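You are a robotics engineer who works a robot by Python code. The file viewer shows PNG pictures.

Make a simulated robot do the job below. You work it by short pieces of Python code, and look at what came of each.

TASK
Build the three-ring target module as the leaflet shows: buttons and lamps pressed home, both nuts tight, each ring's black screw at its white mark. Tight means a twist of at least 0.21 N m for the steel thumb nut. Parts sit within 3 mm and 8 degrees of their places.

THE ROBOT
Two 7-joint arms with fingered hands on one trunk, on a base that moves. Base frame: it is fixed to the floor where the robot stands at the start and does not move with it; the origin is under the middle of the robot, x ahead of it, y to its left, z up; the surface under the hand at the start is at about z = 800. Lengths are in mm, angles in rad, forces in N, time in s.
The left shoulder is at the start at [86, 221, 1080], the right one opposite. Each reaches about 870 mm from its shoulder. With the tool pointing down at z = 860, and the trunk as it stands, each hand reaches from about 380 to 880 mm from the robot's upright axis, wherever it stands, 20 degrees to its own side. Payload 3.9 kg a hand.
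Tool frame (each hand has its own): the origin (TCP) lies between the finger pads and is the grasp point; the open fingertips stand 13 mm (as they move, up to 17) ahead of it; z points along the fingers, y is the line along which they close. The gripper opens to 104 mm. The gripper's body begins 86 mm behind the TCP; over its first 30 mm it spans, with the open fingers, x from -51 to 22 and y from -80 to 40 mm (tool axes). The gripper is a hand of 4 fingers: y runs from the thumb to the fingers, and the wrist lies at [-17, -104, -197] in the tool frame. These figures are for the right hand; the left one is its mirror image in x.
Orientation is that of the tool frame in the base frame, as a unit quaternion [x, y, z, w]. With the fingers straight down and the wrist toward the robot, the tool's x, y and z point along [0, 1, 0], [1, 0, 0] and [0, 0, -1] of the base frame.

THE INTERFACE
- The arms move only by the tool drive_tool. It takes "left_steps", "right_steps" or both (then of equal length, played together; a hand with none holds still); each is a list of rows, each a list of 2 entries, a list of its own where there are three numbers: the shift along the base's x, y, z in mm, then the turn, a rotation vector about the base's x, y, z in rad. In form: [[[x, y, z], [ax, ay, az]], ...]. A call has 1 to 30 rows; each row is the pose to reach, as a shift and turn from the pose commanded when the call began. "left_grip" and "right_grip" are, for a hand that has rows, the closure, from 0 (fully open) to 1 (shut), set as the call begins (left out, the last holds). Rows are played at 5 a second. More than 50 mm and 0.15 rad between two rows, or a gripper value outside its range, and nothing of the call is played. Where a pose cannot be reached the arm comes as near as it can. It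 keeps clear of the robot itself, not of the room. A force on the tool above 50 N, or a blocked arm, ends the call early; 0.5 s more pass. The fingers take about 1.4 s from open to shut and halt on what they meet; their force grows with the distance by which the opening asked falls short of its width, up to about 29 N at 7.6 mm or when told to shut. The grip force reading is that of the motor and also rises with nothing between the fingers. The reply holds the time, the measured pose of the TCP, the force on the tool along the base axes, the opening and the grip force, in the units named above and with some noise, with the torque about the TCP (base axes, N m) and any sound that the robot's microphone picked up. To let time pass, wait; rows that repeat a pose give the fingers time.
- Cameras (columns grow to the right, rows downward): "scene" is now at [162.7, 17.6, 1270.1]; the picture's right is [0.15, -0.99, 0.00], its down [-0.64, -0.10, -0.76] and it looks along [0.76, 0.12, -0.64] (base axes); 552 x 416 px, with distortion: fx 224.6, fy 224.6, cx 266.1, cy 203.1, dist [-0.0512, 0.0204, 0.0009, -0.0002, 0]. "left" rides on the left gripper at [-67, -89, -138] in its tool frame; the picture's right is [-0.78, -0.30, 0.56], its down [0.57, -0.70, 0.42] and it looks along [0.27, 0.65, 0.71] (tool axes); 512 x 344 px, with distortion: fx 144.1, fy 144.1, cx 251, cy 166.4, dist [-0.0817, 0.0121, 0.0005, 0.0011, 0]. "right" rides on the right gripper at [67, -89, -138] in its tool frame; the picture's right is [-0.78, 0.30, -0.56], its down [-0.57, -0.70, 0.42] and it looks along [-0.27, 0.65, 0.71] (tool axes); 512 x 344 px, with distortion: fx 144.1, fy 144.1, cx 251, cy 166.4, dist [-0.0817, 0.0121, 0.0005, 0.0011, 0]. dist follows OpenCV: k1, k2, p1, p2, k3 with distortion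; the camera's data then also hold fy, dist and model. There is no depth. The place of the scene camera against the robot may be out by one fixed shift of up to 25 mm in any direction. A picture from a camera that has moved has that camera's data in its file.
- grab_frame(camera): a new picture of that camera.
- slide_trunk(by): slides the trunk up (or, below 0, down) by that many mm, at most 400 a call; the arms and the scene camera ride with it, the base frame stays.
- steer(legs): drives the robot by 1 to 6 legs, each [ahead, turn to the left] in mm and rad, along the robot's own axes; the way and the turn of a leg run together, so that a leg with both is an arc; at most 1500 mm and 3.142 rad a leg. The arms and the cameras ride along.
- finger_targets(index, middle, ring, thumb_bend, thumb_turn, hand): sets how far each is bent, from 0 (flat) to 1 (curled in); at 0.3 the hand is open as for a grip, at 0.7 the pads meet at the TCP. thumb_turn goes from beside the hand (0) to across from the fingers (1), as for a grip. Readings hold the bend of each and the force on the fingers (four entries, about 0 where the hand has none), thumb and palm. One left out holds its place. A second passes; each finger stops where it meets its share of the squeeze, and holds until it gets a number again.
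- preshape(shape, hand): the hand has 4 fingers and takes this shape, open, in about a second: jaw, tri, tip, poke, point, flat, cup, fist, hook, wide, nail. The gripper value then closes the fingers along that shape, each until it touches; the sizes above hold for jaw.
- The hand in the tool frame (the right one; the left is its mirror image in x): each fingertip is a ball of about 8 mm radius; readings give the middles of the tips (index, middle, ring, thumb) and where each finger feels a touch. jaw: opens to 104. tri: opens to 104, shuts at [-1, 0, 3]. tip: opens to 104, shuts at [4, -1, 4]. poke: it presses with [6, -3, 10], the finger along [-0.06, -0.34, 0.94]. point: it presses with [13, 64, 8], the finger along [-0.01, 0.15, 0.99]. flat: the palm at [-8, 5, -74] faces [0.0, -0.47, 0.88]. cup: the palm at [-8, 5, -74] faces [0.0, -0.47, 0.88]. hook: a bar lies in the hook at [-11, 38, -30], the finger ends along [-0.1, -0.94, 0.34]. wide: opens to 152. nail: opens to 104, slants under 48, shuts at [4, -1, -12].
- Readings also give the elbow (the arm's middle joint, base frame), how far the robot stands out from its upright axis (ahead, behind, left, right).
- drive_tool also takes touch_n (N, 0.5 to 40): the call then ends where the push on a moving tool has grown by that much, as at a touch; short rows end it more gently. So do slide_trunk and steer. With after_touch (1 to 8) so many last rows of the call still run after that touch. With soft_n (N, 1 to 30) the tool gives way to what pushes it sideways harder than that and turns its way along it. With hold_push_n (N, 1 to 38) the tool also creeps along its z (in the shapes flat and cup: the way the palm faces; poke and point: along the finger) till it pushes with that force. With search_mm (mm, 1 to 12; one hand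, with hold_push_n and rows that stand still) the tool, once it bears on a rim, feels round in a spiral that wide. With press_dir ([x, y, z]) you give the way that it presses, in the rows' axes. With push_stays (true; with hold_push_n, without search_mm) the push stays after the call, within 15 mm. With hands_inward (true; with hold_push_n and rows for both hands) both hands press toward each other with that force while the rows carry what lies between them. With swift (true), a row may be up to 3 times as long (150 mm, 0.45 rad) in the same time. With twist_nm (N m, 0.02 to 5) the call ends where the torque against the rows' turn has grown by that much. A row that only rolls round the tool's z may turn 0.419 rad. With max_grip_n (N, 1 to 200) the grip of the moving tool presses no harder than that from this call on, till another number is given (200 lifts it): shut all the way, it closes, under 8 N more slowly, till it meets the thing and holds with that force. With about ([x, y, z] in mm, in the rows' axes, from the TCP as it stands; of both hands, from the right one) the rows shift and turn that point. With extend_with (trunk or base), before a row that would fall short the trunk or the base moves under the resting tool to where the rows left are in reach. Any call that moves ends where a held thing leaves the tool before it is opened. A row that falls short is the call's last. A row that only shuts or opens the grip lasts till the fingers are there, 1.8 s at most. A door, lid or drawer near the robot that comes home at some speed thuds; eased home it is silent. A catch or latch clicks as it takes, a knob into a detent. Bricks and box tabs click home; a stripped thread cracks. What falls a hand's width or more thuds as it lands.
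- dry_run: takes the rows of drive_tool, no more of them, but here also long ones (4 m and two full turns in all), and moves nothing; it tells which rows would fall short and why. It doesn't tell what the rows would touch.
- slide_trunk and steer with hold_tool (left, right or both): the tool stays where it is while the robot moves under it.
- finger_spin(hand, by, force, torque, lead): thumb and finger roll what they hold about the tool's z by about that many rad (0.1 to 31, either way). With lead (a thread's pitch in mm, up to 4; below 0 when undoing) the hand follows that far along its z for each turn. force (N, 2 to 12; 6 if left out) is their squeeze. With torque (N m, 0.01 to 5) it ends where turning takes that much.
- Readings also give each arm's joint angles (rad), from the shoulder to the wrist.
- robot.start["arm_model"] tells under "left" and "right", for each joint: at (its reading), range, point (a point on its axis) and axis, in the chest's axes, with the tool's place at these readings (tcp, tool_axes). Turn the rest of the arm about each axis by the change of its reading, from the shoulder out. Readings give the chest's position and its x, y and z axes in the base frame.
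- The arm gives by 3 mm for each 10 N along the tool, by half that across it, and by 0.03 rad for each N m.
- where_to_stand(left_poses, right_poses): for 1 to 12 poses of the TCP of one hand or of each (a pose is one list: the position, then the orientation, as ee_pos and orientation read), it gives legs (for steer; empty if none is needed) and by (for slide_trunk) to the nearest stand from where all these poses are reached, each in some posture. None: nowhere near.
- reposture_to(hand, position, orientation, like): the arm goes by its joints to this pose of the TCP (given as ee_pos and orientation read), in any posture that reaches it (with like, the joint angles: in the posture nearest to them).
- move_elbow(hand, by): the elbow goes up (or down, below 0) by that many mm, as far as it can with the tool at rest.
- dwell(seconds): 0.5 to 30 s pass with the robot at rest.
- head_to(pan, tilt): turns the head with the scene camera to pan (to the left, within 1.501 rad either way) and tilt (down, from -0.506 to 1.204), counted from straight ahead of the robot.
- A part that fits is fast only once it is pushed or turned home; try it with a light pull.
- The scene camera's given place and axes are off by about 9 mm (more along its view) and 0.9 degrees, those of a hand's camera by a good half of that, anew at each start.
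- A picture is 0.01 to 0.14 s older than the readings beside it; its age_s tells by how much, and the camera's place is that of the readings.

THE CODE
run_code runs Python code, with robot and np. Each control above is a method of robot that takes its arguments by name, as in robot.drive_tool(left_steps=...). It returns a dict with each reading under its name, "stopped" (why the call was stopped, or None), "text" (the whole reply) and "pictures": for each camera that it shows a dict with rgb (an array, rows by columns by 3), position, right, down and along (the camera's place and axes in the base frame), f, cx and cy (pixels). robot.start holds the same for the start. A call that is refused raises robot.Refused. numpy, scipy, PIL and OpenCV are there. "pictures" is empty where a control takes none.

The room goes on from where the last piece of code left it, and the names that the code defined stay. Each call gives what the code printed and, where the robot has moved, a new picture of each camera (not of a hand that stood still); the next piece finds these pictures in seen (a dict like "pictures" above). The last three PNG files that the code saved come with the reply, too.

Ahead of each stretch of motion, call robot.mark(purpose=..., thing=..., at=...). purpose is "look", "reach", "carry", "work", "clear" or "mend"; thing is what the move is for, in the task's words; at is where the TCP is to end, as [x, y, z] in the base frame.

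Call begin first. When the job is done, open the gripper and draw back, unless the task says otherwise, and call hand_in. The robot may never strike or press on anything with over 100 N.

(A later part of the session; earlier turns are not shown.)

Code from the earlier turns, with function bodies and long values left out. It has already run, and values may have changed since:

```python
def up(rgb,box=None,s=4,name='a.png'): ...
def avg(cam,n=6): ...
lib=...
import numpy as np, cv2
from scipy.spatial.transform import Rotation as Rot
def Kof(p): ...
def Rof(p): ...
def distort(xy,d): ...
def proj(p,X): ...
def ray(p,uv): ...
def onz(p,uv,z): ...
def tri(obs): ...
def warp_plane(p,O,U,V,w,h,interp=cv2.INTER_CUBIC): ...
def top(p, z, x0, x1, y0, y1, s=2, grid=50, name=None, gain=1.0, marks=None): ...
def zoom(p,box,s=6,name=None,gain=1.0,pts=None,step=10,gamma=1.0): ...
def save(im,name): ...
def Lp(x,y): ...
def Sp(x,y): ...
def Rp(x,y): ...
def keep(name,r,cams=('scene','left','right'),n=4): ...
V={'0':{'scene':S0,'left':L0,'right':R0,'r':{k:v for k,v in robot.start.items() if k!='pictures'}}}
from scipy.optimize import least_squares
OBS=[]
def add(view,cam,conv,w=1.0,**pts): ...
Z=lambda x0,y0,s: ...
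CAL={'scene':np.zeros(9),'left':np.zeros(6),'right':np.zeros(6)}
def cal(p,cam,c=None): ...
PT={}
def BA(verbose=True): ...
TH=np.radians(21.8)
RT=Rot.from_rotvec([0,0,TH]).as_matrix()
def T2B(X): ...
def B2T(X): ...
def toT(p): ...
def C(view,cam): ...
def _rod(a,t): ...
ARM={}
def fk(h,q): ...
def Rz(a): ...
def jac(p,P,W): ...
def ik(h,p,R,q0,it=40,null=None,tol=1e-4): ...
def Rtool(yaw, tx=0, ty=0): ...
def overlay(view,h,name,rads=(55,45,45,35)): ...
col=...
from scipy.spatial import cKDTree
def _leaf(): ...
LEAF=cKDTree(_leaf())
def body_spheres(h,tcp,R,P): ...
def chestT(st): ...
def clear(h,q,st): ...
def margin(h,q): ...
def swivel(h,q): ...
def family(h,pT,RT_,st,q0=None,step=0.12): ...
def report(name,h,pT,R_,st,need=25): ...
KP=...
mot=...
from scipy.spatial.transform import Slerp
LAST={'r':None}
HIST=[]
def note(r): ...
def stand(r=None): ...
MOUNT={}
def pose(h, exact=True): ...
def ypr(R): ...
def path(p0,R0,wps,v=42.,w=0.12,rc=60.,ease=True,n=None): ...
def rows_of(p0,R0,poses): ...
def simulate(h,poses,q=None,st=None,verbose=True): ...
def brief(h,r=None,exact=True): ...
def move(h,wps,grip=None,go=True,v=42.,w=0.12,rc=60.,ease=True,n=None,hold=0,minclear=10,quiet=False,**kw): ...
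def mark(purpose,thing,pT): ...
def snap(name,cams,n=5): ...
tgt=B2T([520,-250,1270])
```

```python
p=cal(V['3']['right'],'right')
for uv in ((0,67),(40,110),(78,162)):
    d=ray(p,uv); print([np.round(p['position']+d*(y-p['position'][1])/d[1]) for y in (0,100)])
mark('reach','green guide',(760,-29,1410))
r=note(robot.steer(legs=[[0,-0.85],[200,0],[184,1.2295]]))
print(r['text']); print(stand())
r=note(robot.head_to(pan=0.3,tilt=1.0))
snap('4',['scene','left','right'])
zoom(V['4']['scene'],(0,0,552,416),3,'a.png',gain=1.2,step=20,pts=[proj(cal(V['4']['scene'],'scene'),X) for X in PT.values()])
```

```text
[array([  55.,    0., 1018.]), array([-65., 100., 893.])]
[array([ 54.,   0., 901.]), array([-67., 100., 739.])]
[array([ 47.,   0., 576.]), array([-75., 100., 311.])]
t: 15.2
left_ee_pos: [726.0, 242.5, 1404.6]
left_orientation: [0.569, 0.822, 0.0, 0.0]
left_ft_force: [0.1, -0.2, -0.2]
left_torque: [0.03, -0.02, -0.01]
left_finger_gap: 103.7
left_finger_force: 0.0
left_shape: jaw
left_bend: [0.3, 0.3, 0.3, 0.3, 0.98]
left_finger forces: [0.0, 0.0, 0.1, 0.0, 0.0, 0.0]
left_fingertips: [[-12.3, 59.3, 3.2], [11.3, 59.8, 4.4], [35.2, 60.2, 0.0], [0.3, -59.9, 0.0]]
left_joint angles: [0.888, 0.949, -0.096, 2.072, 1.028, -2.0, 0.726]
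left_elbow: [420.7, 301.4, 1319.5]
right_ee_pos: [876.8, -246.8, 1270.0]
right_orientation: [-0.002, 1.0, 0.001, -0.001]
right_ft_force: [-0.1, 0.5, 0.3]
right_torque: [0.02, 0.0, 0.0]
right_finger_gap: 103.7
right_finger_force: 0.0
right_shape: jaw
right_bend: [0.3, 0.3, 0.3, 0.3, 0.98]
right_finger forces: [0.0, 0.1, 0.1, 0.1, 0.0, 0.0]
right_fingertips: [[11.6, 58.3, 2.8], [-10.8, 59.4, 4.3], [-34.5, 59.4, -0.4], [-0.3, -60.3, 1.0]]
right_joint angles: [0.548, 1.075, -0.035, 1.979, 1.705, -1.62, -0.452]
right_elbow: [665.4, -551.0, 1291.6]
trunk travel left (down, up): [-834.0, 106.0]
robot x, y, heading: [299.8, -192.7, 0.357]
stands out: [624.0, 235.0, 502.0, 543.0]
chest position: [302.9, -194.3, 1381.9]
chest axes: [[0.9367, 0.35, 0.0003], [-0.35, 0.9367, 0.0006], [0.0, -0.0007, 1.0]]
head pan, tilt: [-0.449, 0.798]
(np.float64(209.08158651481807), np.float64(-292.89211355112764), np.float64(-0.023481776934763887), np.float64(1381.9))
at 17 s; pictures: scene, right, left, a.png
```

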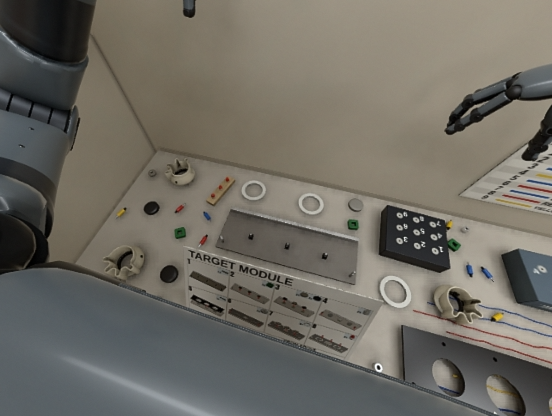

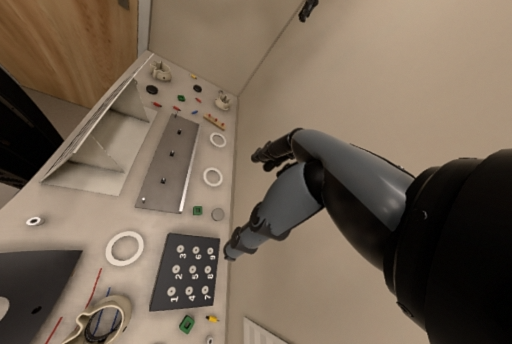

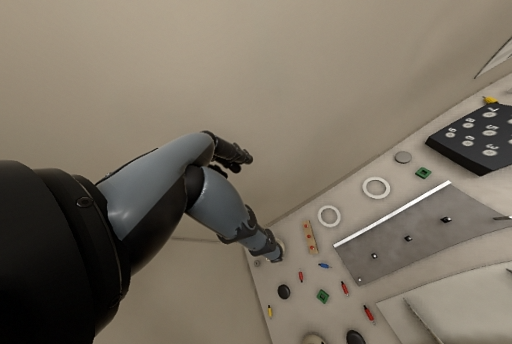

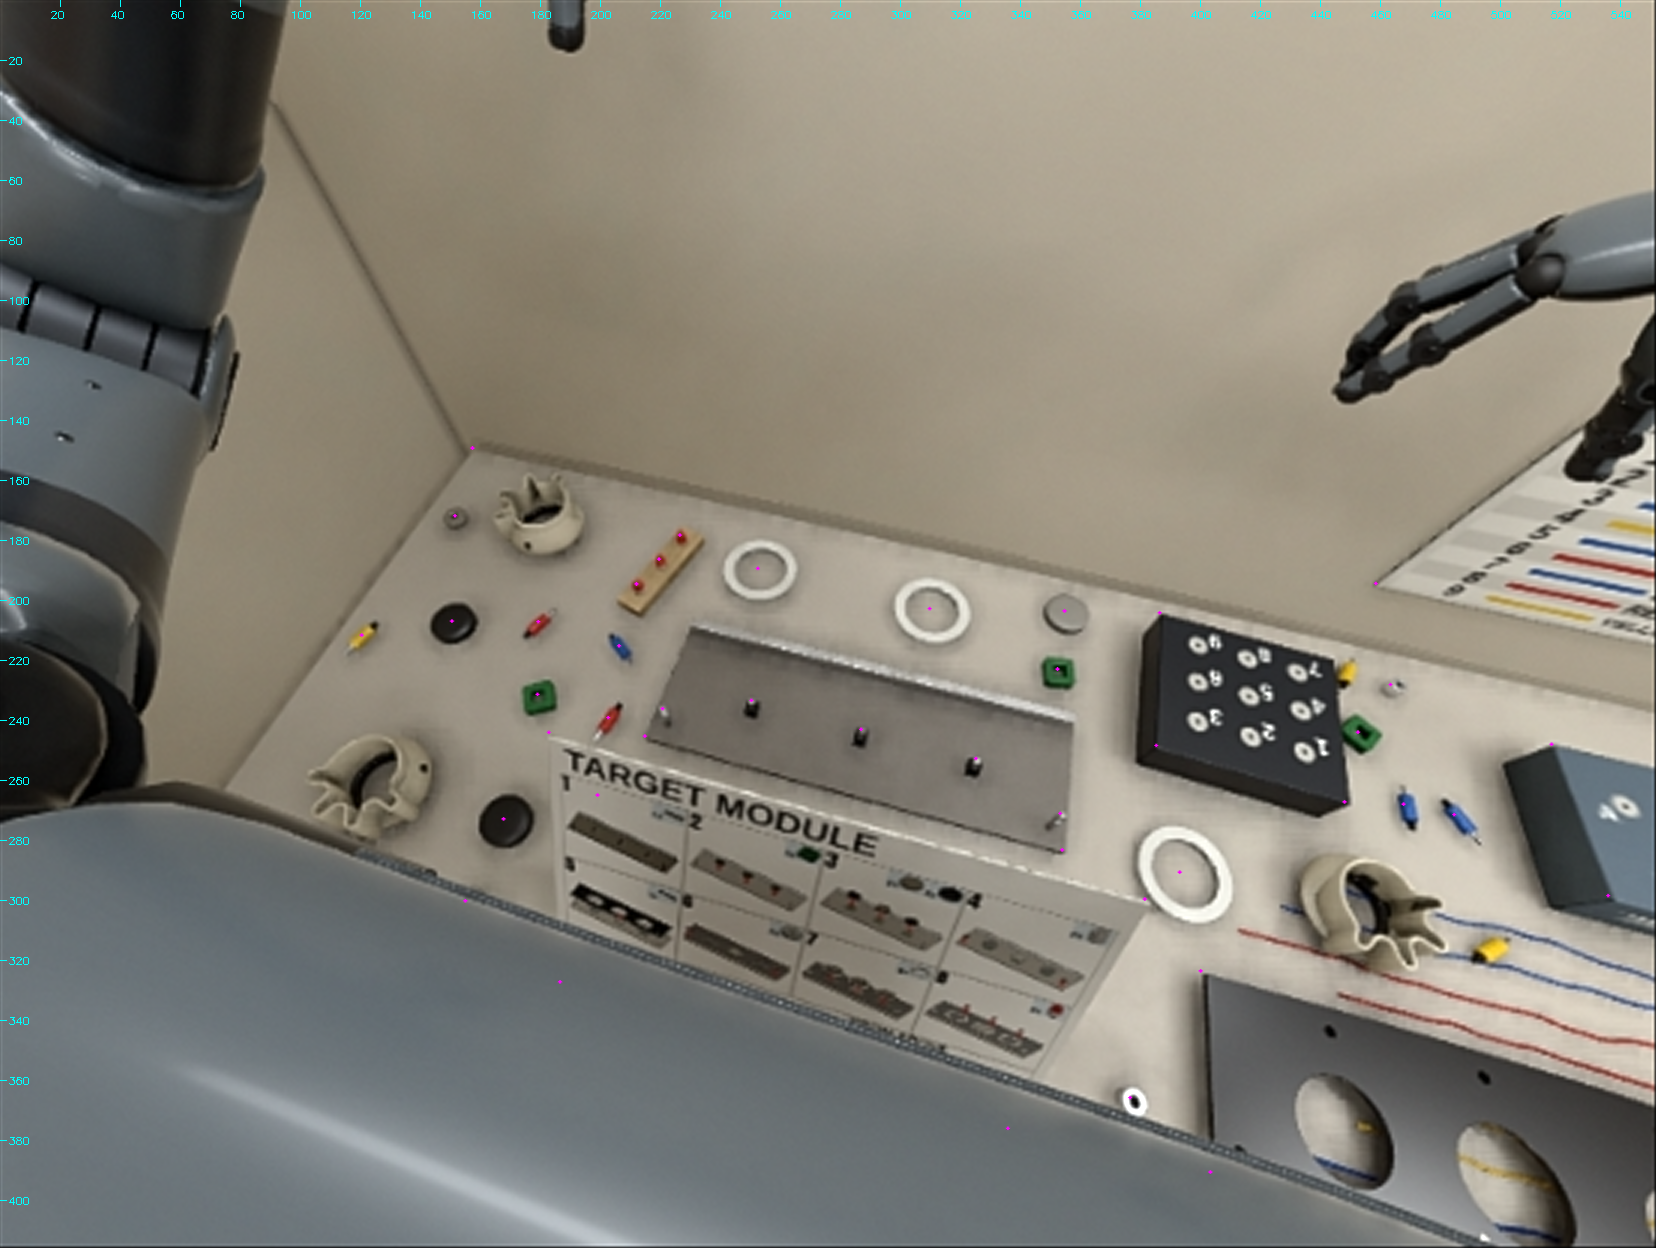

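```python
st=stand(); print(st)
def at_swivel(h,p,R,sw,st=None,q0=None):
    F=family(h,p,R,st or stand(),q0=q0,step=0.06); return min(F,key=lambda q:abs(swivel(h,q)-sw)) if F else None
for cz in (1382,1300):
  st_=(*st[:3],cz)
  for sw in (60,75,90):
    q=at_swivel('left',(574,110,960),Rtool(-56),sw,st_,q0=np.array(LAST['r']['left_joint angles']))
    print(cz,sw,np.round(q,2).tolist())
    cur=((574,110,960),Rtool(-56))
    for wps in ([((574,110,815),Rtool(-56))],[((574,110,890),Rtool(-56)),((624,-133,890),Rtool(-90)),((624,-133,822),Rtool(-90))],[((624,-133,890),Rtool(-90)),((624,-257,890),Rtool(-90)),((624,-257,822),Rtool(-90))]):
        o=simulate('left',path(*cur,wps),q,st_); q=o[-1][0]; cur=wps[-1]
```

```text
(np.float64(210.04716938245082), np.float64(-291.5550833623383), np.float64(-0.023481776934763887), np.float64(1380.0))
1382 60 [-0.48, 0.74, 0.28, 2.01, 1.37, -1.28, -1.06]
sim left 6 rows: ik err 0.0 min clear leaf/wall/table [156. 186.  82.] swivel [59. 59. 58. 58. 57. 57. 57.] margin 0.54 q end [-0.32, 0.62, 0.08, 1.59, 1.3, -1.1, -1.34]
sim left 11 rows: ik err 0.0 min clear leaf/wall/table [  8. 186.  89.] swivel [58. 58. 57. 55. 52. 49. 45. 43. 41. 40. 40. 40.] margin 0.58 q end [0.0, 0.51, -0.44, 1.66, 1.08, -1.2, -1.27]
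sim left 8 rows: ik err 0.0 min clear leaf/wall/table [-37. 249.  89.] swivel [40. 39. 37. 33. 29. 27. 27. 27. 27.] margin 0.64 q end [0.09, 0.33, -0.64, 1.62, 0.88, -1.12, -1.06]
1382 75 [-0.54, 0.97, 0.2, 2.01, 1.52, -1.07, -1.03]
sim left 6 rows: ik err 0.0 min clear leaf/wall/table [156. 186.  82.] swivel [75. 74. 74. 73. 72. 72. 72.] margin 0.54 q end [-0.33, 0.8, -0.08, 1.59, 1.46, -0.94, -1.31]
sim left 11 rows: ik err 0.0 min clear leaf/wall/table [ 24. 186.  89.] swivel [73. 73. 72. 70. 66. 63. 59. 55. 53. 52. 52. 52.] margin 0.57 q end [0.07, 0.65, -0.58, 1.67, 1.2, -1.08, -1.22]
sim left 8 rows: ik err 0.0 min clear leaf/wall/table [-37. 249.  89.] swivel [52. 51. 49. 44. 41. 38. 38. 38. 38.] margin 0.63 q end [0.17, 0.45, -0.76, 1.63, 0.97, -1.02, -0.97]
1382 90 [-0.59, 1.2, 0.12, 2.0, 1.69, -0.87, -1.04]
sim left 6 rows: ik err 0.0 min clear leaf/wall/table [156. 186.  82.] swivel [90. 90. 88. 87. 86. 85. 85.] margin 0.54 q end [-0.3, 0.96, -0.22, 1.6, 1.61, -0.8, -1.3]
sim left 11 rows: ik err 0.0 min clear leaf/wall/table [ 38. 186.  89.] swivel [86. 87. 87. 84. 80. 75. 70. 66. 63. 62. 62. 62.] margin 0.56 q end [0.13, 0.75, -0.7, 1.68, 1.28, -0.97, -1.17]
sim left 8 rows: ik err 0.0 min clear leaf/wall/table [-21. 249.  89.] swivel [62. 61. 58. 54. 50. 47. 47. 46. 46.] margin 0.61 q end [0.24, 0.54, -0.87, 1.64, 1.03, -0.93, -0.91]
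1300 60 [-0.52, 0.82, 0.44, 2.16, 1.48, -1.38, -0.92]
sim left 6 rows: ik err 0.0 min clear leaf/wall/table [156. 186.  82.] swivel [61. 61. 61. 61. 60. 60. 60.] margin 0.38 q end [-0.43, 0.71, 0.17, 1.85, 1.34, -1.17, -1.17]
sim left 11 rows: ik err 0.0 min clear leaf/wall/table [ 28. 186.  89.] swivel [60. 60. 60. 58. 56. 54. 51. 49. 47. 47. 46. 46.] margin 0.37 q end [-0.0, 0.66, -0.42, 1.93, 1.15, -1.27, -1.08]
sim left 8 rows: ik err 0.0 min clear leaf/wall/table [-34. 249.  89.] swivel [47. 46. 43. 40. 37. 35. 35. 35. 35.] margin 0.42 q end [0.13, 0.48, -0.66, 1.89, 0.93, -1.21, -0.84]
1300 75 [-0.64, 1.04, 0.42, 2.15, 1.63, -1.16, -0.92]
sim left 6 rows: ik err 0.0 min clear leaf/wall/table [156. 186.  82.] swivel [76. 77. 77. 76. 76. 76. 76.] margin 0.38 q end [-0.46, 0.93, 0.05, 1.86, 1.49, -0.99, -1.13]
sim left 11 rows: ik err 0.0 min clear leaf/wall/table [ 42. 186.  89.] swivel [76. 77. 76. 74. 72. 69. 65. 62. 59. 59. 58. 58.] margin 0.36 q end [0.07, 0.82, -0.55, 1.94, 1.26, -1.13, -1.03]
sim left 8 rows: ik err 0.0 min clear leaf/wall/table [-17. 249.  89.] swivel [59. 58. 55. 51. 48. 46. 45. 45. 45.] margin 0.41 q end [0.21, 0.61, -0.78, 1.9, 1.01, -1.1, -0.76]
1300 90 [-0.76, 1.26, 0.42, 2.14, 1.79, -0.96, -0.95]
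sim left 6 rows: ik err 0.0 min clear leaf/wall/table [156. 183.  82.] swivel [92. 93. 93. 93. 92. 92. 92.] margin 0.39 q end [-0.45, 1.15, -0.09, 1.86, 1.67, -0.8, -1.14]
sim left 11 rows: ik err 0.0 min clear leaf/wall/table [ 52. 179.  89.] swivel [93. 93. 93. 91. 87. 83. 77. 72. 69. 68. 68. 68.] margin 0.36 q end [0.15, 0.94, -0.68, 1.95, 1.34, -1.01, -0.99]
sim left 8 rows: ik err 0.0 min clear leaf/wall/table [ -6. 229.  89.] swivel [68. 68. 65. 61. 57. 54. 54. 53. 53.] margin 0.40 q end [0.3, 0.7, -0.88, 1.91, 1.06, -1.0, -0.7]
at 17 s; pictures: none, as the robot has not moved
```

```python
def listfam(name,h,p,yaw,st_,q0=None,every=4):
    F=family(h,p,Rtool(yaw) if np.isscalar(yaw) else yaw,st_,q0=q0,step=0.06)
    print(name,h,'chest',st_[3])
    for q in F[::every]:
        if 20<swivel(h,q)<150: print('   sw %4.0f'%swivel(h,q),np.round(q,2).tolist(),np.round(clear(h,q,st_)))
for cz in (1380,1280):
    st_=(*st[:3],cz)
    listfam('sw1','left',(624,-133,822),-90,st_,np.array([0.15, 0.94, -0.68, 1.95, 1.34, -1.01, -0.99]),5)
    listfam('sw2','left',(624,-257,822),-90,st_,np.array([0.3, 0.7, -0.88, 1.91, 1.06, -1.0, -0.7]),5)
    listfam('sw2','right',(624,-257,822),90,st_,np.array([0.3, 0.7, -0.88, 1.91, 1.06, -1.0, -0.7]),5)
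```

```text
sw1 left chest 1380
   sw   30 [-0.03, 0.39, -0.33, 1.65, 0.98, -1.3, -1.33] [ -7. 249.  89.]
   sw   43 [0.02, 0.55, -0.47, 1.67, 1.11, -1.17, -1.25] [ 12. 249.  89.]
   sw   56 [0.09, 0.7, -0.63, 1.68, 1.23, -1.03, -1.19] [ 30. 249.  89.]
   sw   69 [0.2, 0.82, -0.8, 1.7, 1.35, -0.9, -1.15] [ 47. 249.  89.]
   sw   80 [0.32, 0.92, -0.98, 1.71, 1.46, -0.76, -1.12] [ 61. 248.  89.]
   sw   91 [0.47, 0.99, -1.18, 1.71, 1.56, -0.64, -1.1] [ 72. 242.  89.]
   sw  100 [0.62, 1.03, -1.37, 1.72, 1.68, -0.53, -1.11] [ 82. 242.  89.]
   sw  110 [0.77, 1.04, -1.56, 1.71, 1.82, -0.43, -1.15] [ 90. 248.  89.]
   sw  118 [0.91, 1.02, -1.73, 1.7, 1.99, -0.35, -1.24] [ 96. 249.  89.]
   sw  126 [1.02, 0.99, -1.85, 1.68, 2.19, -0.3, -1.37] [100. 249.  89.]
   sw  132 [1.1, 0.96, -1.94, 1.65, 2.41, -0.28, -1.52] [100. 249.  89.]
sw2 left chest 1380
   sw   21 [0.06, 0.27, -0.57, 1.61, 0.83, -1.17, -1.1] [-39. 249.  89.]
   sw   34 [0.14, 0.42, -0.72, 1.63, 0.94, -1.05, -0.99] [-40. 249.  89.]
   sw   48 [0.25, 0.55, -0.88, 1.65, 1.04, -0.92, -0.9] [-19. 249.  89.]
   sw   60 [0.37, 0.65, -1.06, 1.67, 1.13, -0.79, -0.81] [  7. 249.  89.]
   sw   72 [0.51, 0.73, -1.24, 1.68, 1.2, -0.65, -0.73] [ 30. 249.  89.]
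   sw   83 [0.66, 0.77, -1.43, 1.68, 1.27, -0.52, -0.65] [ 52. 249.  89.]
   sw   94 [0.82, 0.79, -1.63, 1.69, 1.32, -0.38, -0.57] [ 72. 249.  89.]
   sw  105 [0.97, 0.77, -1.82, 1.69, 1.35, -0.25, -0.48] [ 79. 249.  89.]
   sw  115 [1.1, 0.73, -2.0, 1.68, 1.32, -0.12, -0.34] [ 79. 249.  89.]
   sw  119 [1.15, 0.7, -2.1, 1.67, 1.16, -0.03, -0.13] [ 79. 249.  89.]
   sw  120 [1.16, 0.7, -2.14, 1.65, 0.96, 0.01, 0.08] [ 79. 249.  89.]
sw2 right chest 1380
   sw   22 [0.21, 0.21, -0.79, 1.49, 0.81, -1.06, -0.94] [-33. 249.  89.]
   sw   36 [0.32, 0.33, -0.95, 1.51, 0.92, -0.95, -0.83] [ -8. 249.  89.]
   sw   49 [0.44, 0.43, -1.11, 1.53, 1.01, -0.82, -0.72] [ 14. 249.  89.]
   sw   62 [0.58, 0.5, -1.29, 1.54, 1.1, -0.69, -0.62] [ 36. 249.  88.]
   sw   75 [0.73, 0.54, -1.47, 1.55, 1.17, -0.55, -0.52] [ 56. 249.  88.]
   sw   87 [0.88, 0.55, -1.66, 1.56, 1.22, -0.41, -0.42] [ 73. 249.  88.]
   sw   99 [1.02, 0.53, -1.84, 1.56, 1.24, -0.27, -0.29] [ 73. 249.  88.]
   sw  109 [1.13, 0.5, -2.0, 1.55, 1.19, -0.15, -0.12] [ 73. 249.  88.]
   sw  113 [1.18, 0.47, -2.1, 1.54, 1.04, -0.06, 0.09] [ 73. 249.  88.]
   sw  115 [1.2, 0.46, -2.16, 1.5, 0.72, 0.01, 0.44] [ 73. 249.  88.]
sw1 left chest 1280
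   sw   31 [-0.06, 0.46, -0.27, 1.96, 1.02, -1.48, -1.13] [  7. 249.  81.]
   sw   44 [-0.02, 0.64, -0.38, 1.98, 1.14, -1.33, -1.06] [ 29. 249.  89.]
   sw   57 [0.05, 0.82, -0.5, 1.99, 1.25, -1.18, -1.0] [ 43. 249.  89.]
   sw   68 [0.15, 0.97, -0.65, 2.0, 1.35, -1.03, -0.96] [ 55. 232.  89.]
   sw   79 [0.28, 1.09, -0.82, 2.01, 1.44, -0.89, -0.93] [ 64. 216.  89.]
   sw   89 [0.43, 1.18, -1.01, 2.02, 1.52, -0.76, -0.91] [ 73. 209.  89.]
   sw   97 [0.6, 1.24, -1.21, 2.03, 1.6, -0.65, -0.91] [ 80. 208.  89.]
   sw  104 [0.78, 1.27, -1.42, 2.03, 1.68, -0.55, -0.92] [ 86. 211.  89.]
   sw  112 [0.96, 1.27, -1.62, 2.03, 1.77, -0.46, -0.95] [ 91. 219.  89.]
   sw  119 [1.13, 1.25, -1.8, 2.02, 1.89, -0.38, -1.01] [ 95. 229.  89.]
   sw  126 [1.27, 1.21, -1.96, 2.0, 2.06, -0.31, -1.11] [ 99. 243.  89.]
   sw  132 [1.38, 1.16, -2.07, 1.98, 2.26, -0.27, -1.25] [100. 249.  89.]
sw2 left chest 1280
   sw   21 [0.05, 0.32, -0.53, 1.92, 0.81, -1.39, -0.92] [-42. 249.  66.]
   sw   34 [0.13, 0.49, -0.64, 1.94, 0.93, -1.26, -0.81] [-27. 249.  85.]
   sw   46 [0.23, 0.64, -0.78, 1.96, 1.02, -1.12, -0.72] [ -9. 249.  89.]
   sw   58 [0.36, 0.77, -0.93, 1.97, 1.1, -0.97, -0.64] [  6. 249.  89.]
   sw   70 [0.5, 0.87, -1.1, 1.98, 1.16, -0.83, -0.56] [ 22. 249.  89.]
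   sw   80 [0.66, 0.94, -1.28, 1.99, 1.21, -0.7, -0.49] [ 39. 249.  89.]
   sw   89 [0.83, 0.98, -1.47, 2.0, 1.24, -0.57, -0.42] [ 55. 249.  89.]
   sw   99 [1.0, 0.98, -1.67, 2.0, 1.26, -0.44, -0.35] [ 71. 249.  89.]
   sw  108 [1.17, 0.96, -1.86, 2.0, 1.25, -0.31, -0.25] [ 79. 249.  89.]
   sw  116 [1.3, 0.92, -2.03, 1.99, 1.19, -0.18, -0.11] [ 79. 249.  89.]
   sw  120 [1.38, 0.89, -2.14, 1.97, 1.04, -0.09, 0.08] [ 79. 249.  89.]
sw2 right chest 1280
   sw   24 [0.23, 0.29, -0.76, 1.81, 0.8, -1.27, -0.75] [ -5. 249.  73.]
   sw   38 [0.34, 0.43, -0.89, 1.83, 0.9, -1.14, -0.63] [ 16. 249.  88.]
   sw   50 [0.47, 0.55, -1.04, 1.85, 0.99, -1.0, -0.53] [ 30. 249.  88.]
   sw   62 [0.62, 0.64, -1.2, 1.86, 1.06, -0.86, -0.44] [ 44. 249.  88.]
   sw   74 [0.78, 0.7, -1.37, 1.87, 1.11, -0.72, -0.34] [ 58. 249.  88.]
   sw   85 [0.94, 0.73, -1.55, 1.87, 1.15, -0.58, -0.25] [ 71. 249.  88.]
   sw   96 [1.11, 0.73, -1.73, 1.87, 1.16, -0.44, -0.14] [ 73. 249.  88.]
   sw  105 [1.25, 0.7, -1.9, 1.87, 1.13, -0.3, -0.01] [ 73. 249.  88.]
   sw  113 [1.36, 0.67, -2.04, 1.86, 1.03, -0.18, 0.17] [ 73. 249.  88.]
   sw  117 [1.42, 0.64, -2.12, 1.84, 0.87, -0.1, 0.38] [ 73. 249.  88.]
at 17 s; pictures: none, as the robot has not moved
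```

```python
def jsim(h,q0,q1,st=None,n=20):
    st=st or stand(); c,Rc=chestT(st); out=[]
    for t in np.linspace(0,1,n):
        q=q0+(q1-q0)*t; out.append((Rc@fk(h,q)[0]+c,clear(h,q,st)))
    print('joint path: min clear',np.round(np.min([o[1] for o in out],0)),'tcp',[np.round(o[0]).tolist() for o in out[::4]])
    return np.min([o[1] for o in out],0)
def repo(h,p,R,q,go=True):
    m=jsim(h,np.array(LAST['r'][h+'_joint angles']),q)
    if not go: return
    assert m[0]>10
    r=note(robot.reposture_to(hand=h,position=T2B(p).tolist(),orientation=Rot.from_matrix(RT@R).as_quat().tolist(),like=np.array(q).tolist())); brief(h); return r
def back(h,wps,sw,st=None,q0=None):
    # posture at wps[0] that leads by rows to swivel sw at wps[-1]
    st=st or stand(); q=at_swivel(h,*wps[-1],sw,st,q0=q0 if q0 is not None else np.array([0.5,1.0,-1.1,1.9,1.4,-0.7,-0.7]))
    o=simulate(h,path(*wps[-1],wps[-2::-1]),q,st); return o[-1][0]
st_=(*st[:3],1290)
q=back('left',[((574,110,950),Rtool(-56)),((574,110,890),Rtool(-56)),((624,-133,890),Rtool(-90)),((624,-133,822),Rtool(-90))],78,st_)
jsim('left',np.array(LAST['r']['left_joint angles']),q,st_)
mark('reach','green guide',(574,110,950))
r=note(robot.slide_trunk(by=-90)); print(stand())
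r=repo('left',(574,110,950),Rtool(-56),q)
r=note(robot.preshape(shape='tri',hand='left')); brief('left')
snap('5',['left','scene','right'])
zoom(V['5']['left'],(130,60,512,344),4,'a.png',gain=1.3,step=20,pts=[proj(cal(V['5']['left'],'left'),X) for X in PT.values()])
```

```text
sim left 11 rows: ik err 0.0 min clear leaf/wall/table [ 63. 166. 108.] swivel [ 79.  82.  87.  94. 102. 111. 120. 128. 143. 143. 142. 142.] margin 0.00 q end [0.04, 2.1, -0.72, 2.06, 2.86, -0.52, -1.62]
joint path: min clear [142.  87. 217.] tcp [[763.0, -44.0, 1313.0], [745.0, -40.0, 1205.0], [697.0, -29.0, 1107.0], [644.0, -9.0, 1034.0], [604.0, 39.0, 980.0]]
(np.float64(208.97014966895085), np.float64(-292.09362633809087), np.float64(-0.023481776934763887), np.float64(1293.4))
joint path: min clear [141.  88. 220.] tcp [[762.0, -44.0, 1316.0], [744.0, -40.0, 1208.0], [696.0, -29.0, 1110.0], [643.0, -10.0, 1037.0], [603.0, 39.0, 983.0]]
left t 21.4 T [574.9 111.4 949. ] ypr [-56.   -0.2  -0. ] F [ 0.  -0.4 -0.4] M [0.03, 0.03, -0.03] gap 103.8 gf 0.2 [0.1, 0.0, 0.0, 0.0, 0.0, 0.1]
   q [0.07, 2.09, -0.74, 2.06, 2.86, -0.52, -1.61] swivel 142 clear [157. 184. 217.] chest z 1290.1 tips [[-12.3, 59.3, 3.2], [11.3, 59.8, 4.4], [35.2, 60.2, 0.0], [0.3, -59.9, 0.0]]
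left t 22.3 T [574.5 110.8 949. ] ypr [-56.   -0.2  -0.1] F [ 0.5 -0.5  0.6] M [-0.04, -0.04, 0.02] gap 103.9 gf 0.0 [0.0, 0.0, 0.0, 0.0, 0.0, 0.1]
   q [0.07, 2.09, -0.74, 2.06, 2.85, -0.52, -1.61] swivel 142 clear [156. 184. 217.] chest z 1290.1 tips [[-12.3, 59.3, 3.2], [11.3, 59.8, 4.4], [30.4, -7.5, -50.9], [0.3, -59.9, 0.0]]
at 22 s; pictures: scene, right, left, a.png
```

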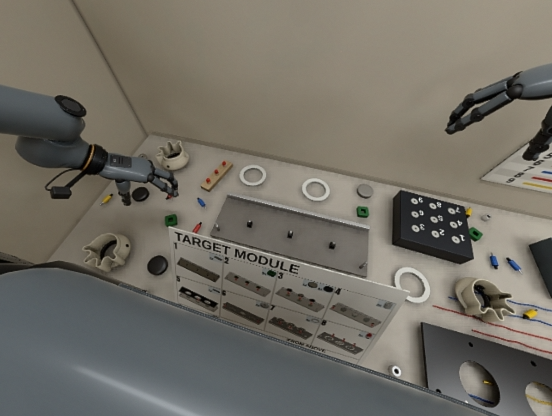

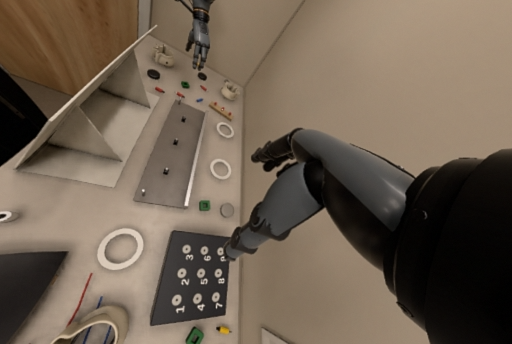

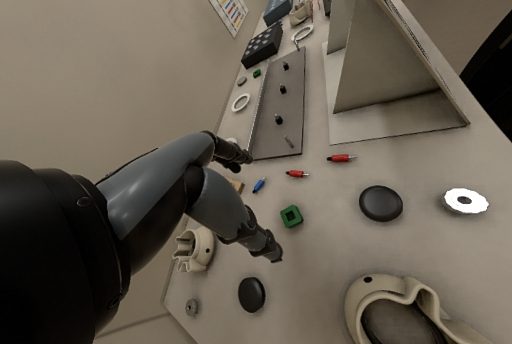

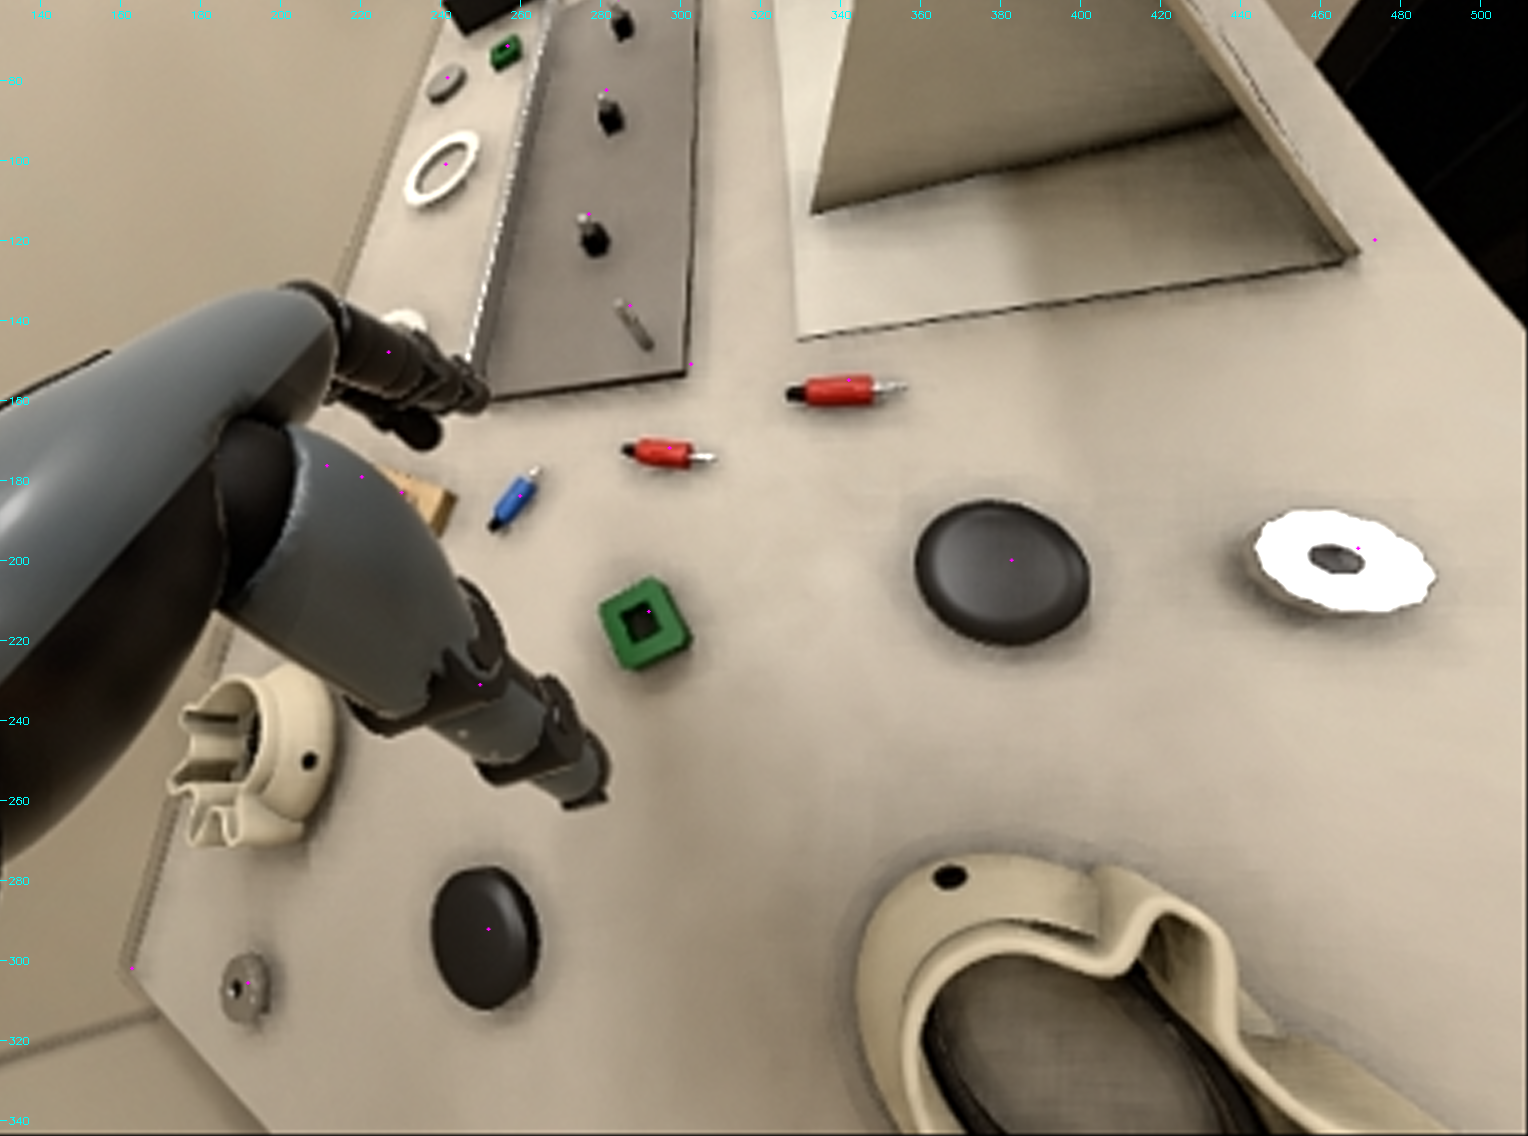

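```python
def blob(p,X,kind,rad):
    uv=proj(p,X)
    if not np.all(np.isfinite(uv)): return None
    d=np.linalg.norm(X-p['position']); c=(X-p['position'])@Rof(p).T
    if np.hypot(c[0],c[1])/c[2]>2.0: return None
    ring=proj(p,X+rad*np.array([[1,0,0],[-1,0,0],[0,1,0],[0,-1,0],[0,0,1],[0,0,-1],[.7,.7,0],[-.7,.7,0],[.7,-.7,0],[-.7,-.7,0]]))
    if not np.all(np.isfinite(ring)): return None
    x0,y0=np.floor(ring.min(0)-4).astype(int);x1,y1=np.ceil(ring.max(0)+5).astype(int)
    H,W=p['rgb'].shape[:2]
    if x0<0 or y0<0 or x1>W or y1>H: return None
    im=cv2.resize(p.get('f32',p['rgb']).astype(np.float32)[y0:y1,x0:x1],None,fx=4,fy=4,interpolation=cv2.INTER_CUBIC)
    R,G,B=im[...,0],im[...,1],im[...,2]
    bg=np.median(np.concatenate([im[0],im[-1],im[:,0],im[:,-1]]),0)
    n=im/bg
    f={'red':n[...,0]-(n[...,1]+n[...,2])/2,'blue':n[...,2]-n[...,0],'yellow':(n[...,0]+n[...,1])/2-n[...,2],'green':1-n[...,0],'black':1-n.mean(-1),'white':n.mean(-1)-1}[kind]
    if f.max()<0.15: return None
    m=(f>0.55*np.percentile(f,99)).astype(np.uint8)
    nl,lab,stt,cen=cv2.connectedComponentsWithStats(m)
    best=None
    for i in range(1,nl):
        if stt[i,4]<12: continue
        x,y,w,h,a=stt[i]
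        if x==0 or y==0 or x+w>=m.shape[1] or y+h>=m.shape[0]: continue
        pts=np.argwhere(lab==i)[:,::-1].astype(np.int32); M=cv2.moments(cv2.convexHull(pts))
        if M['m00']<8: continue
        q=np.array([M['m10'],M['m01']])/M['m00']; q=(q+0.5)/4-0.5+np.array([x0,y0])
        if np.linalg.norm(q-uv)<7 and (best is None or a>best[1]): best=(q,a)
    return None if best is None else best[0]
BL_={'blueA':('blue',20),'blueD':('blue',20),'blueE':('blue',20),'redA':('red',20),'redB':('red',20),'redC':('red',20),'yellow':('yellow',20),'lamp1':('red',10),'lamp2':('red',10),'lamp3':('red',10),'btn1':('black',32),'btn2':('black',32),'green1':('green',26),'green2':('green',26),'green3':('green',26)}
STANDOF={'0':0,'1':0,'2':0,'3':0}
SOFF={0:np.zeros(3)}
def cal(p,cam,c=None,so=None):
    c=CAL[cam] if c is None else c
    q=dict(p); R=Rof(p)
    pos=p['position']+c[3:6]@R
    if cam=='scene':
        h=p.get('heading',0.0); pos=pos+Rz(h)@c[6:9]
    R2=Rot.from_rotvec(c[:3]).as_matrix()@R
    if p.get('old'):
        so=SOFF[0] if so is None else so
        Q=Rz(so[0]); pos=Q@pos+np.array([so[1],so[2],0]); R2=R2@Q.T
    q['position']=pos;q['right'],q['down'],q['along']=R2
    return q
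for v in STANDOF:
    for c in ('scene','left','right'):
        if c in V[v]: V[v][c]['old']=True
def BA(verbose=True,thr=1.0):
    from scipy.sparse import lil_matrix
    cnt={}
    for o in OBS: cnt[o[2]]=cnt.get(o[2],0)+1
    names=sorted(n for n in cnt if cnt[n]>1)
    X0=np.array([PT[n] if n in PT else tri([(cal(V[o[0]][o[1]],o[1]),o[3]) for o in OBS if o[2]==n])[0] for n in names])
    groups={}
    for o in OBS:
        if o[2] in names: groups.setdefault((o[0],o[1]),[]).append(o)
    G=[(k,np.array([names.index(o[2]) for o in g]),np.array([o[3] for o in g]),np.array([o[4] for o in g])) for k,g in groups.items()]
    def f(x):
        c={'scene':x[:9],'left':x[9:15],'right':x[15:21]}; X=x[24:].reshape(-1,3); res=[]
        for (v,cam),idx,uv,w in G:
            res.append(((proj(cal(V[v][cam],cam,c[cam],x[21:24]),X[idx])-uv)*w[:,None]/0.35).ravel())
        res.append(x[:9]/np.array([.012]*3+[5,5,8]+[14]*3)); res.append(x[9:15]/np.array([.007]*3+[3,3,4]));res.append(x[15:21]/np.array([.007]*3+[3,3,4]));res.append(x[21:24]/np.array([.02,10,10]))
        return np.concatenate(res)
    x0=np.concatenate([CAL['scene'],CAL['left'],CAL['right'],SOFF[0],X0.ravel()])
    sc=np.ones(len(x0)); sc[[0,1,2,9,10,11,15,16,17,21]]=0.002
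    s=least_squares(f,x0,loss='soft_l1',f_scale=1.0,x_scale=sc,max_nfev=40)
    x=s.x; CAL.update(scene=x[:9],left=x[9:15],right=x[15:21]); SOFF[0]=x[21:24]
    for n,X in zip(names,x[24:].reshape(-1,3)): PT[n]=X
    if verbose:
        sd=np.sqrt(np.diag(np.linalg.inv(s.jac.T@s.jac)))
        for k,sl in (('scene',slice(3,9)),('left',slice(12,15)),('right',slice(18,21))): print(k,np.degrees(CAL[k][:3]).round(2).tolist(),CAL[k][3:],'sd',sd[sl])
        print('old stand',np.degrees(SOFF[0][0]).round(2),SOFF[0][1:])
        for (v,cam),idx,uv,w in G:
            e=proj(cal(V[v][cam],cam),x[24:].reshape(-1,3)[idx])-uv
            n=np.linalg.norm(e,axis=1); print(v,cam,len(n),'rms %.2f'%np.sqrt((n**2).mean()),[(names[i],e[j].round(1).tolist()) for j,i in enumerate(idx) if n[j]>thr])
    return s
def autoblobs(view,cam,names,skip=()):
    p=cal(V[view][cam],cam); got=[]
    for n in names:
        if n in skip: continue
        X=PT.get('c_'+n,PT[n]); q=blob(p,X,*BL_[n])
        if q is not None:
            PT.setdefault('c_'+n,X.copy()); OBS.append((view,cam,'c_'+n,q,1.5)); got.append(n)
    return got
OBS[:]=[o for o in OBS if o[2] not in BL_ and not o[2].startswith('c_')]
skip={('0','scene'):('green2','green3','blueD','blueE'),('0','left'):('redA','green3'),('0','right'):('blueA','redA','redB','redC','btn1','btn2','green1','green3','blueD','blueE'),('1','scene'):('green3',),('2','scene'):('green3',),('1','left'):('green3',),('1','right'):('green1','redA','redC'),('3','right'):('btn2','btn1','green1','green2','redB','redC'),('4','scene'):('redC','green3'),('5','scene'):('redB','redC','green1','btn1','redA','green3'),('5','left'):('lamp1','lamp2','lamp3','redA','green3'),('5','right'):('btn1','green3'),('4','left'):('btn2',)}
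for v in V:
    for c in ('scene','left','right'):
        if c in V[v]: print(v,c,autoblobs(v,c,BL_,skip.get((v,c),())))
s=BA()
zoom(V['4']['right'],(0,40,260,344),5,'a.png',gain=1.2,pts=[proj(cal(V['4']['right'],'right'),X) for X in PT.values()])
zoom(V['5']['right'],(0,20,260,344),5,'b.png',gain=1.2,pts=[proj(cal(V['5']['right'],'right'),X) for X in PT.values()])
```

```text
0 scene ['blueA', 'redA', 'redB', 'redC', 'yellow', 'lamp1', 'lamp2', 'lamp3', 'btn1', 'btn2', 'green1']
0 left ['blueA', 'redB', 'redC', 'yellow', 'lamp1', 'lamp2', 'lamp3', 'btn1', 'btn2', 'green1', 'green2']
0 right ['lamp2', 'lamp3', 'green2']
1 scene ['blueA', 'blueD', 'blueE', 'redA', 'redB', 'redC', 'yellow', 'lamp1', 'lamp2', 'lamp3', 'btn1', 'btn2', 'green1', 'green2']
1 left ['blueA', 'blueD', 'blueE', 'redA', 'redB', 'redC', 'yellow', 'lamp1', 'lamp2', 'lamp3', 'btn1', 'btn2', 'green1', 'green2']
1 right ['blueA', 'blueD', 'blueE', 'redB', 'lamp1', 'lamp2', 'lamp3', 'green2']
2 scene ['blueA', 'blueD', 'blueE', 'redA', 'redB', 'redC', 'lamp1', 'lamp2', 'lamp3', 'btn1', 'btn2', 'green1', 'green2']
3 right ['blueA', 'blueD', 'blueE', 'redA', 'yellow', 'lamp1']
4 scene ['blueA', 'blueD', 'blueE', 'redA', 'redB', 'yellow', 'lamp1', 'lamp2', 'lamp3', 'btn1', 'btn2', 'green1', 'green2']
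4 left ['blueA', 'redA', 'redB', 'redC', 'yellow', 'lamp1', 'lamp2', 'lamp3', 'btn1', 'green1', 'green2']
4 right ['blueA', 'redA', 'redB', 'redC', 'yellow', 'lamp1', 'lamp2', 'lamp3', 'btn1', 'btn2', 'green1', 'green2', 'green3']
5 scene ['blueA', 'blueD', 'blueE', 'yellow', 'lamp1', 'lamp2', 'lamp3', 'btn2', 'green2']
5 left ['blueA', 'blueD', 'blueE', 'redB', 'redC', 'btn1', 'btn2', 'green1', 'green2']
5 right ['blueA', 'redA', 'redB', 'redC', 'yellow', 'lamp1', 'lamp2', 'lamp3', 'btn2', 'green1', 'green2']
scene [0.3, -0.97, 0.09] [ -1.8  -1.2  -0.2  -6.7   8.6 -29.5] sd [0.7 1.3 1.1 0.7 1.  4.8]
left [0.26, 0.06, -0.31] [-3.3 -2.   7.3] sd [2.6 2.  3.3]
right [0.05, 0.15, -0.22] [ 5.4 -0.8  9.5] sd [2.6 2.  3.4]
old stand -0.03 [-0.9  0.6]
1 left 39 rms 0.35 [('leafTL', [-1.4, -0.1])]
1 right 30 rms 0.39 []
1 scene 38 rms 0.32 []
2 scene 31 rms 0.38 [('leafTL', [-0.6, 0.9])]
0 scene 23 rms 0.41 [('patTL', [-0.1, 1.3])]
0 left 26 rms 0.35 []
0 right 13 rms 0.47 []
3 right 6 rms 0.35 []
4 scene 13 rms 0.37 []
4 left 11 rms 0.43 []
4 right 12 rms 0.38 []
5 scene 9 rms 0.30 []
5 left 9 rms 1.45 [('c_blueD', [-1.4, 3.8])]
5 right 11 rms 0.36 []
Traceback (most recent call last):
  File "code16", line 91, in <module>
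    zoom(V['4']['right'],(0,40,260,344),5,'a.png',gain=1.2,pts=[proj(cal(V['4']['right'],'right'),X) for X in PT.values()])
    ~~~~^^^^^^^^^^^^^^^^^^^^^^^^^^^^^^^^^^^^^^^^^^^^^^^^^^^^^^^^^^^^^^^^^^^^^^^^^^^^^^^^^^^^^^^^^^^^^^^^^^^^^^^^^^^^^^^^^^^
cv2.error: OpenCV(4.12.0) :-1: error: (-5:Bad argument) in function 'circle'
> Overload resolution failed:
>  - Can't parse 'center'. Sequence item with index 0 has a wrong type
>  - Can't parse 'center'. Sequence item with index 0 has a wrong type
at 22 s; pictures: none, as the robot has not moved
```

```python
lib=lib.replace("if np.all(np.isfinite(q)): cv2","if np.all(np.isfinite(q)) and np.abs(q).max()<2000: cv2"); open('lib.py','w').write(lib); exec(lib)
OBS[:]=[o for o in OBS if not (o[0]=='5' and o[1]=='left' and o[2] in('c_blueD','c_blueE'))]
def handpose(view,h):
    if h in V[view]:
        p=V[view][h]; R=Rof(p).T@MOUNT[h][1].T; return p['position']-R@MOUNT[h][0],R
    r=V[view]['r']; return np.array(r[h+'_ee_pos']),Rot.from_quat(r[h+'_orientation']).as_matrix()
def tipsW(view,h):
    p,R=handpose(view,h); return np.array(V[view]['r'][h+'_fingertips'])@R.T+p
def ballpts(p,X,r=8,n=24):
    d=X-p['position'];d/=np.linalg.norm(d);a=np.cross(d,[0.1,0.2,1]);a/=np.linalg.norm(a);b=np.cross(d,a)
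    t=np.linspace(0,2*np.pi,n,endpoint=False)
    return proj(p,X+r*(np.cos(t)[:,None]*a+np.sin(t)[:,None]*b))
def tipzoom(view,cam,h,idx,s=12,half=22,c=None):
    p=cal(V[view][cam],cam,c); T=tipsW(view,h)[idx]; uv=proj(p,T).mean(0)
    return zoom(p,(uv[0]-half,uv[1]-half,uv[0]-half+2*half,uv[1]-half+2*half),s,gain=1.5,gamma=0.7,pts=np.vstack([ballpts(p,X) for X in T]+[proj(p,T)]))[:2*half*s-s,:2*half*s-s]
z6=np.zeros(6)
save(np.vstack([np.hstack([tipzoom('5','left','left',[0,1],9),tipzoom('5','left','left',[3],9),tipzoom('5','right','right',[0,1],9),tipzoom('5','right','right',[3],9)]),
 np.hstack([tipzoom('5','left','left',[0,1],9,c=z6),tipzoom('5','left','left',[3],9,c=z6),tipzoom('5','right','right',[0,1],9,c=z6),tipzoom('5','right','right',[3],9,c=z6)])]),'a.png')
save(np.vstack([np.hstack([tipzoom('1','scene','left',[0,1,2],9),tipzoom('1','scene','left',[3],9),tipzoom('2','scene','right',[0,1,2],9),tipzoom('2','scene','right',[3],9)]),
 np.hstack([tipzoom('5','scene','left',[0,1],9),tipzoom('5','scene','right',[0,1,2],9),tipzoom('5','scene','right',[3],9),tipzoom('5','right','left',[0,1,3],9)])]),'b.png')
```

```text
at 22 s; pictures: a.png, b.png
```

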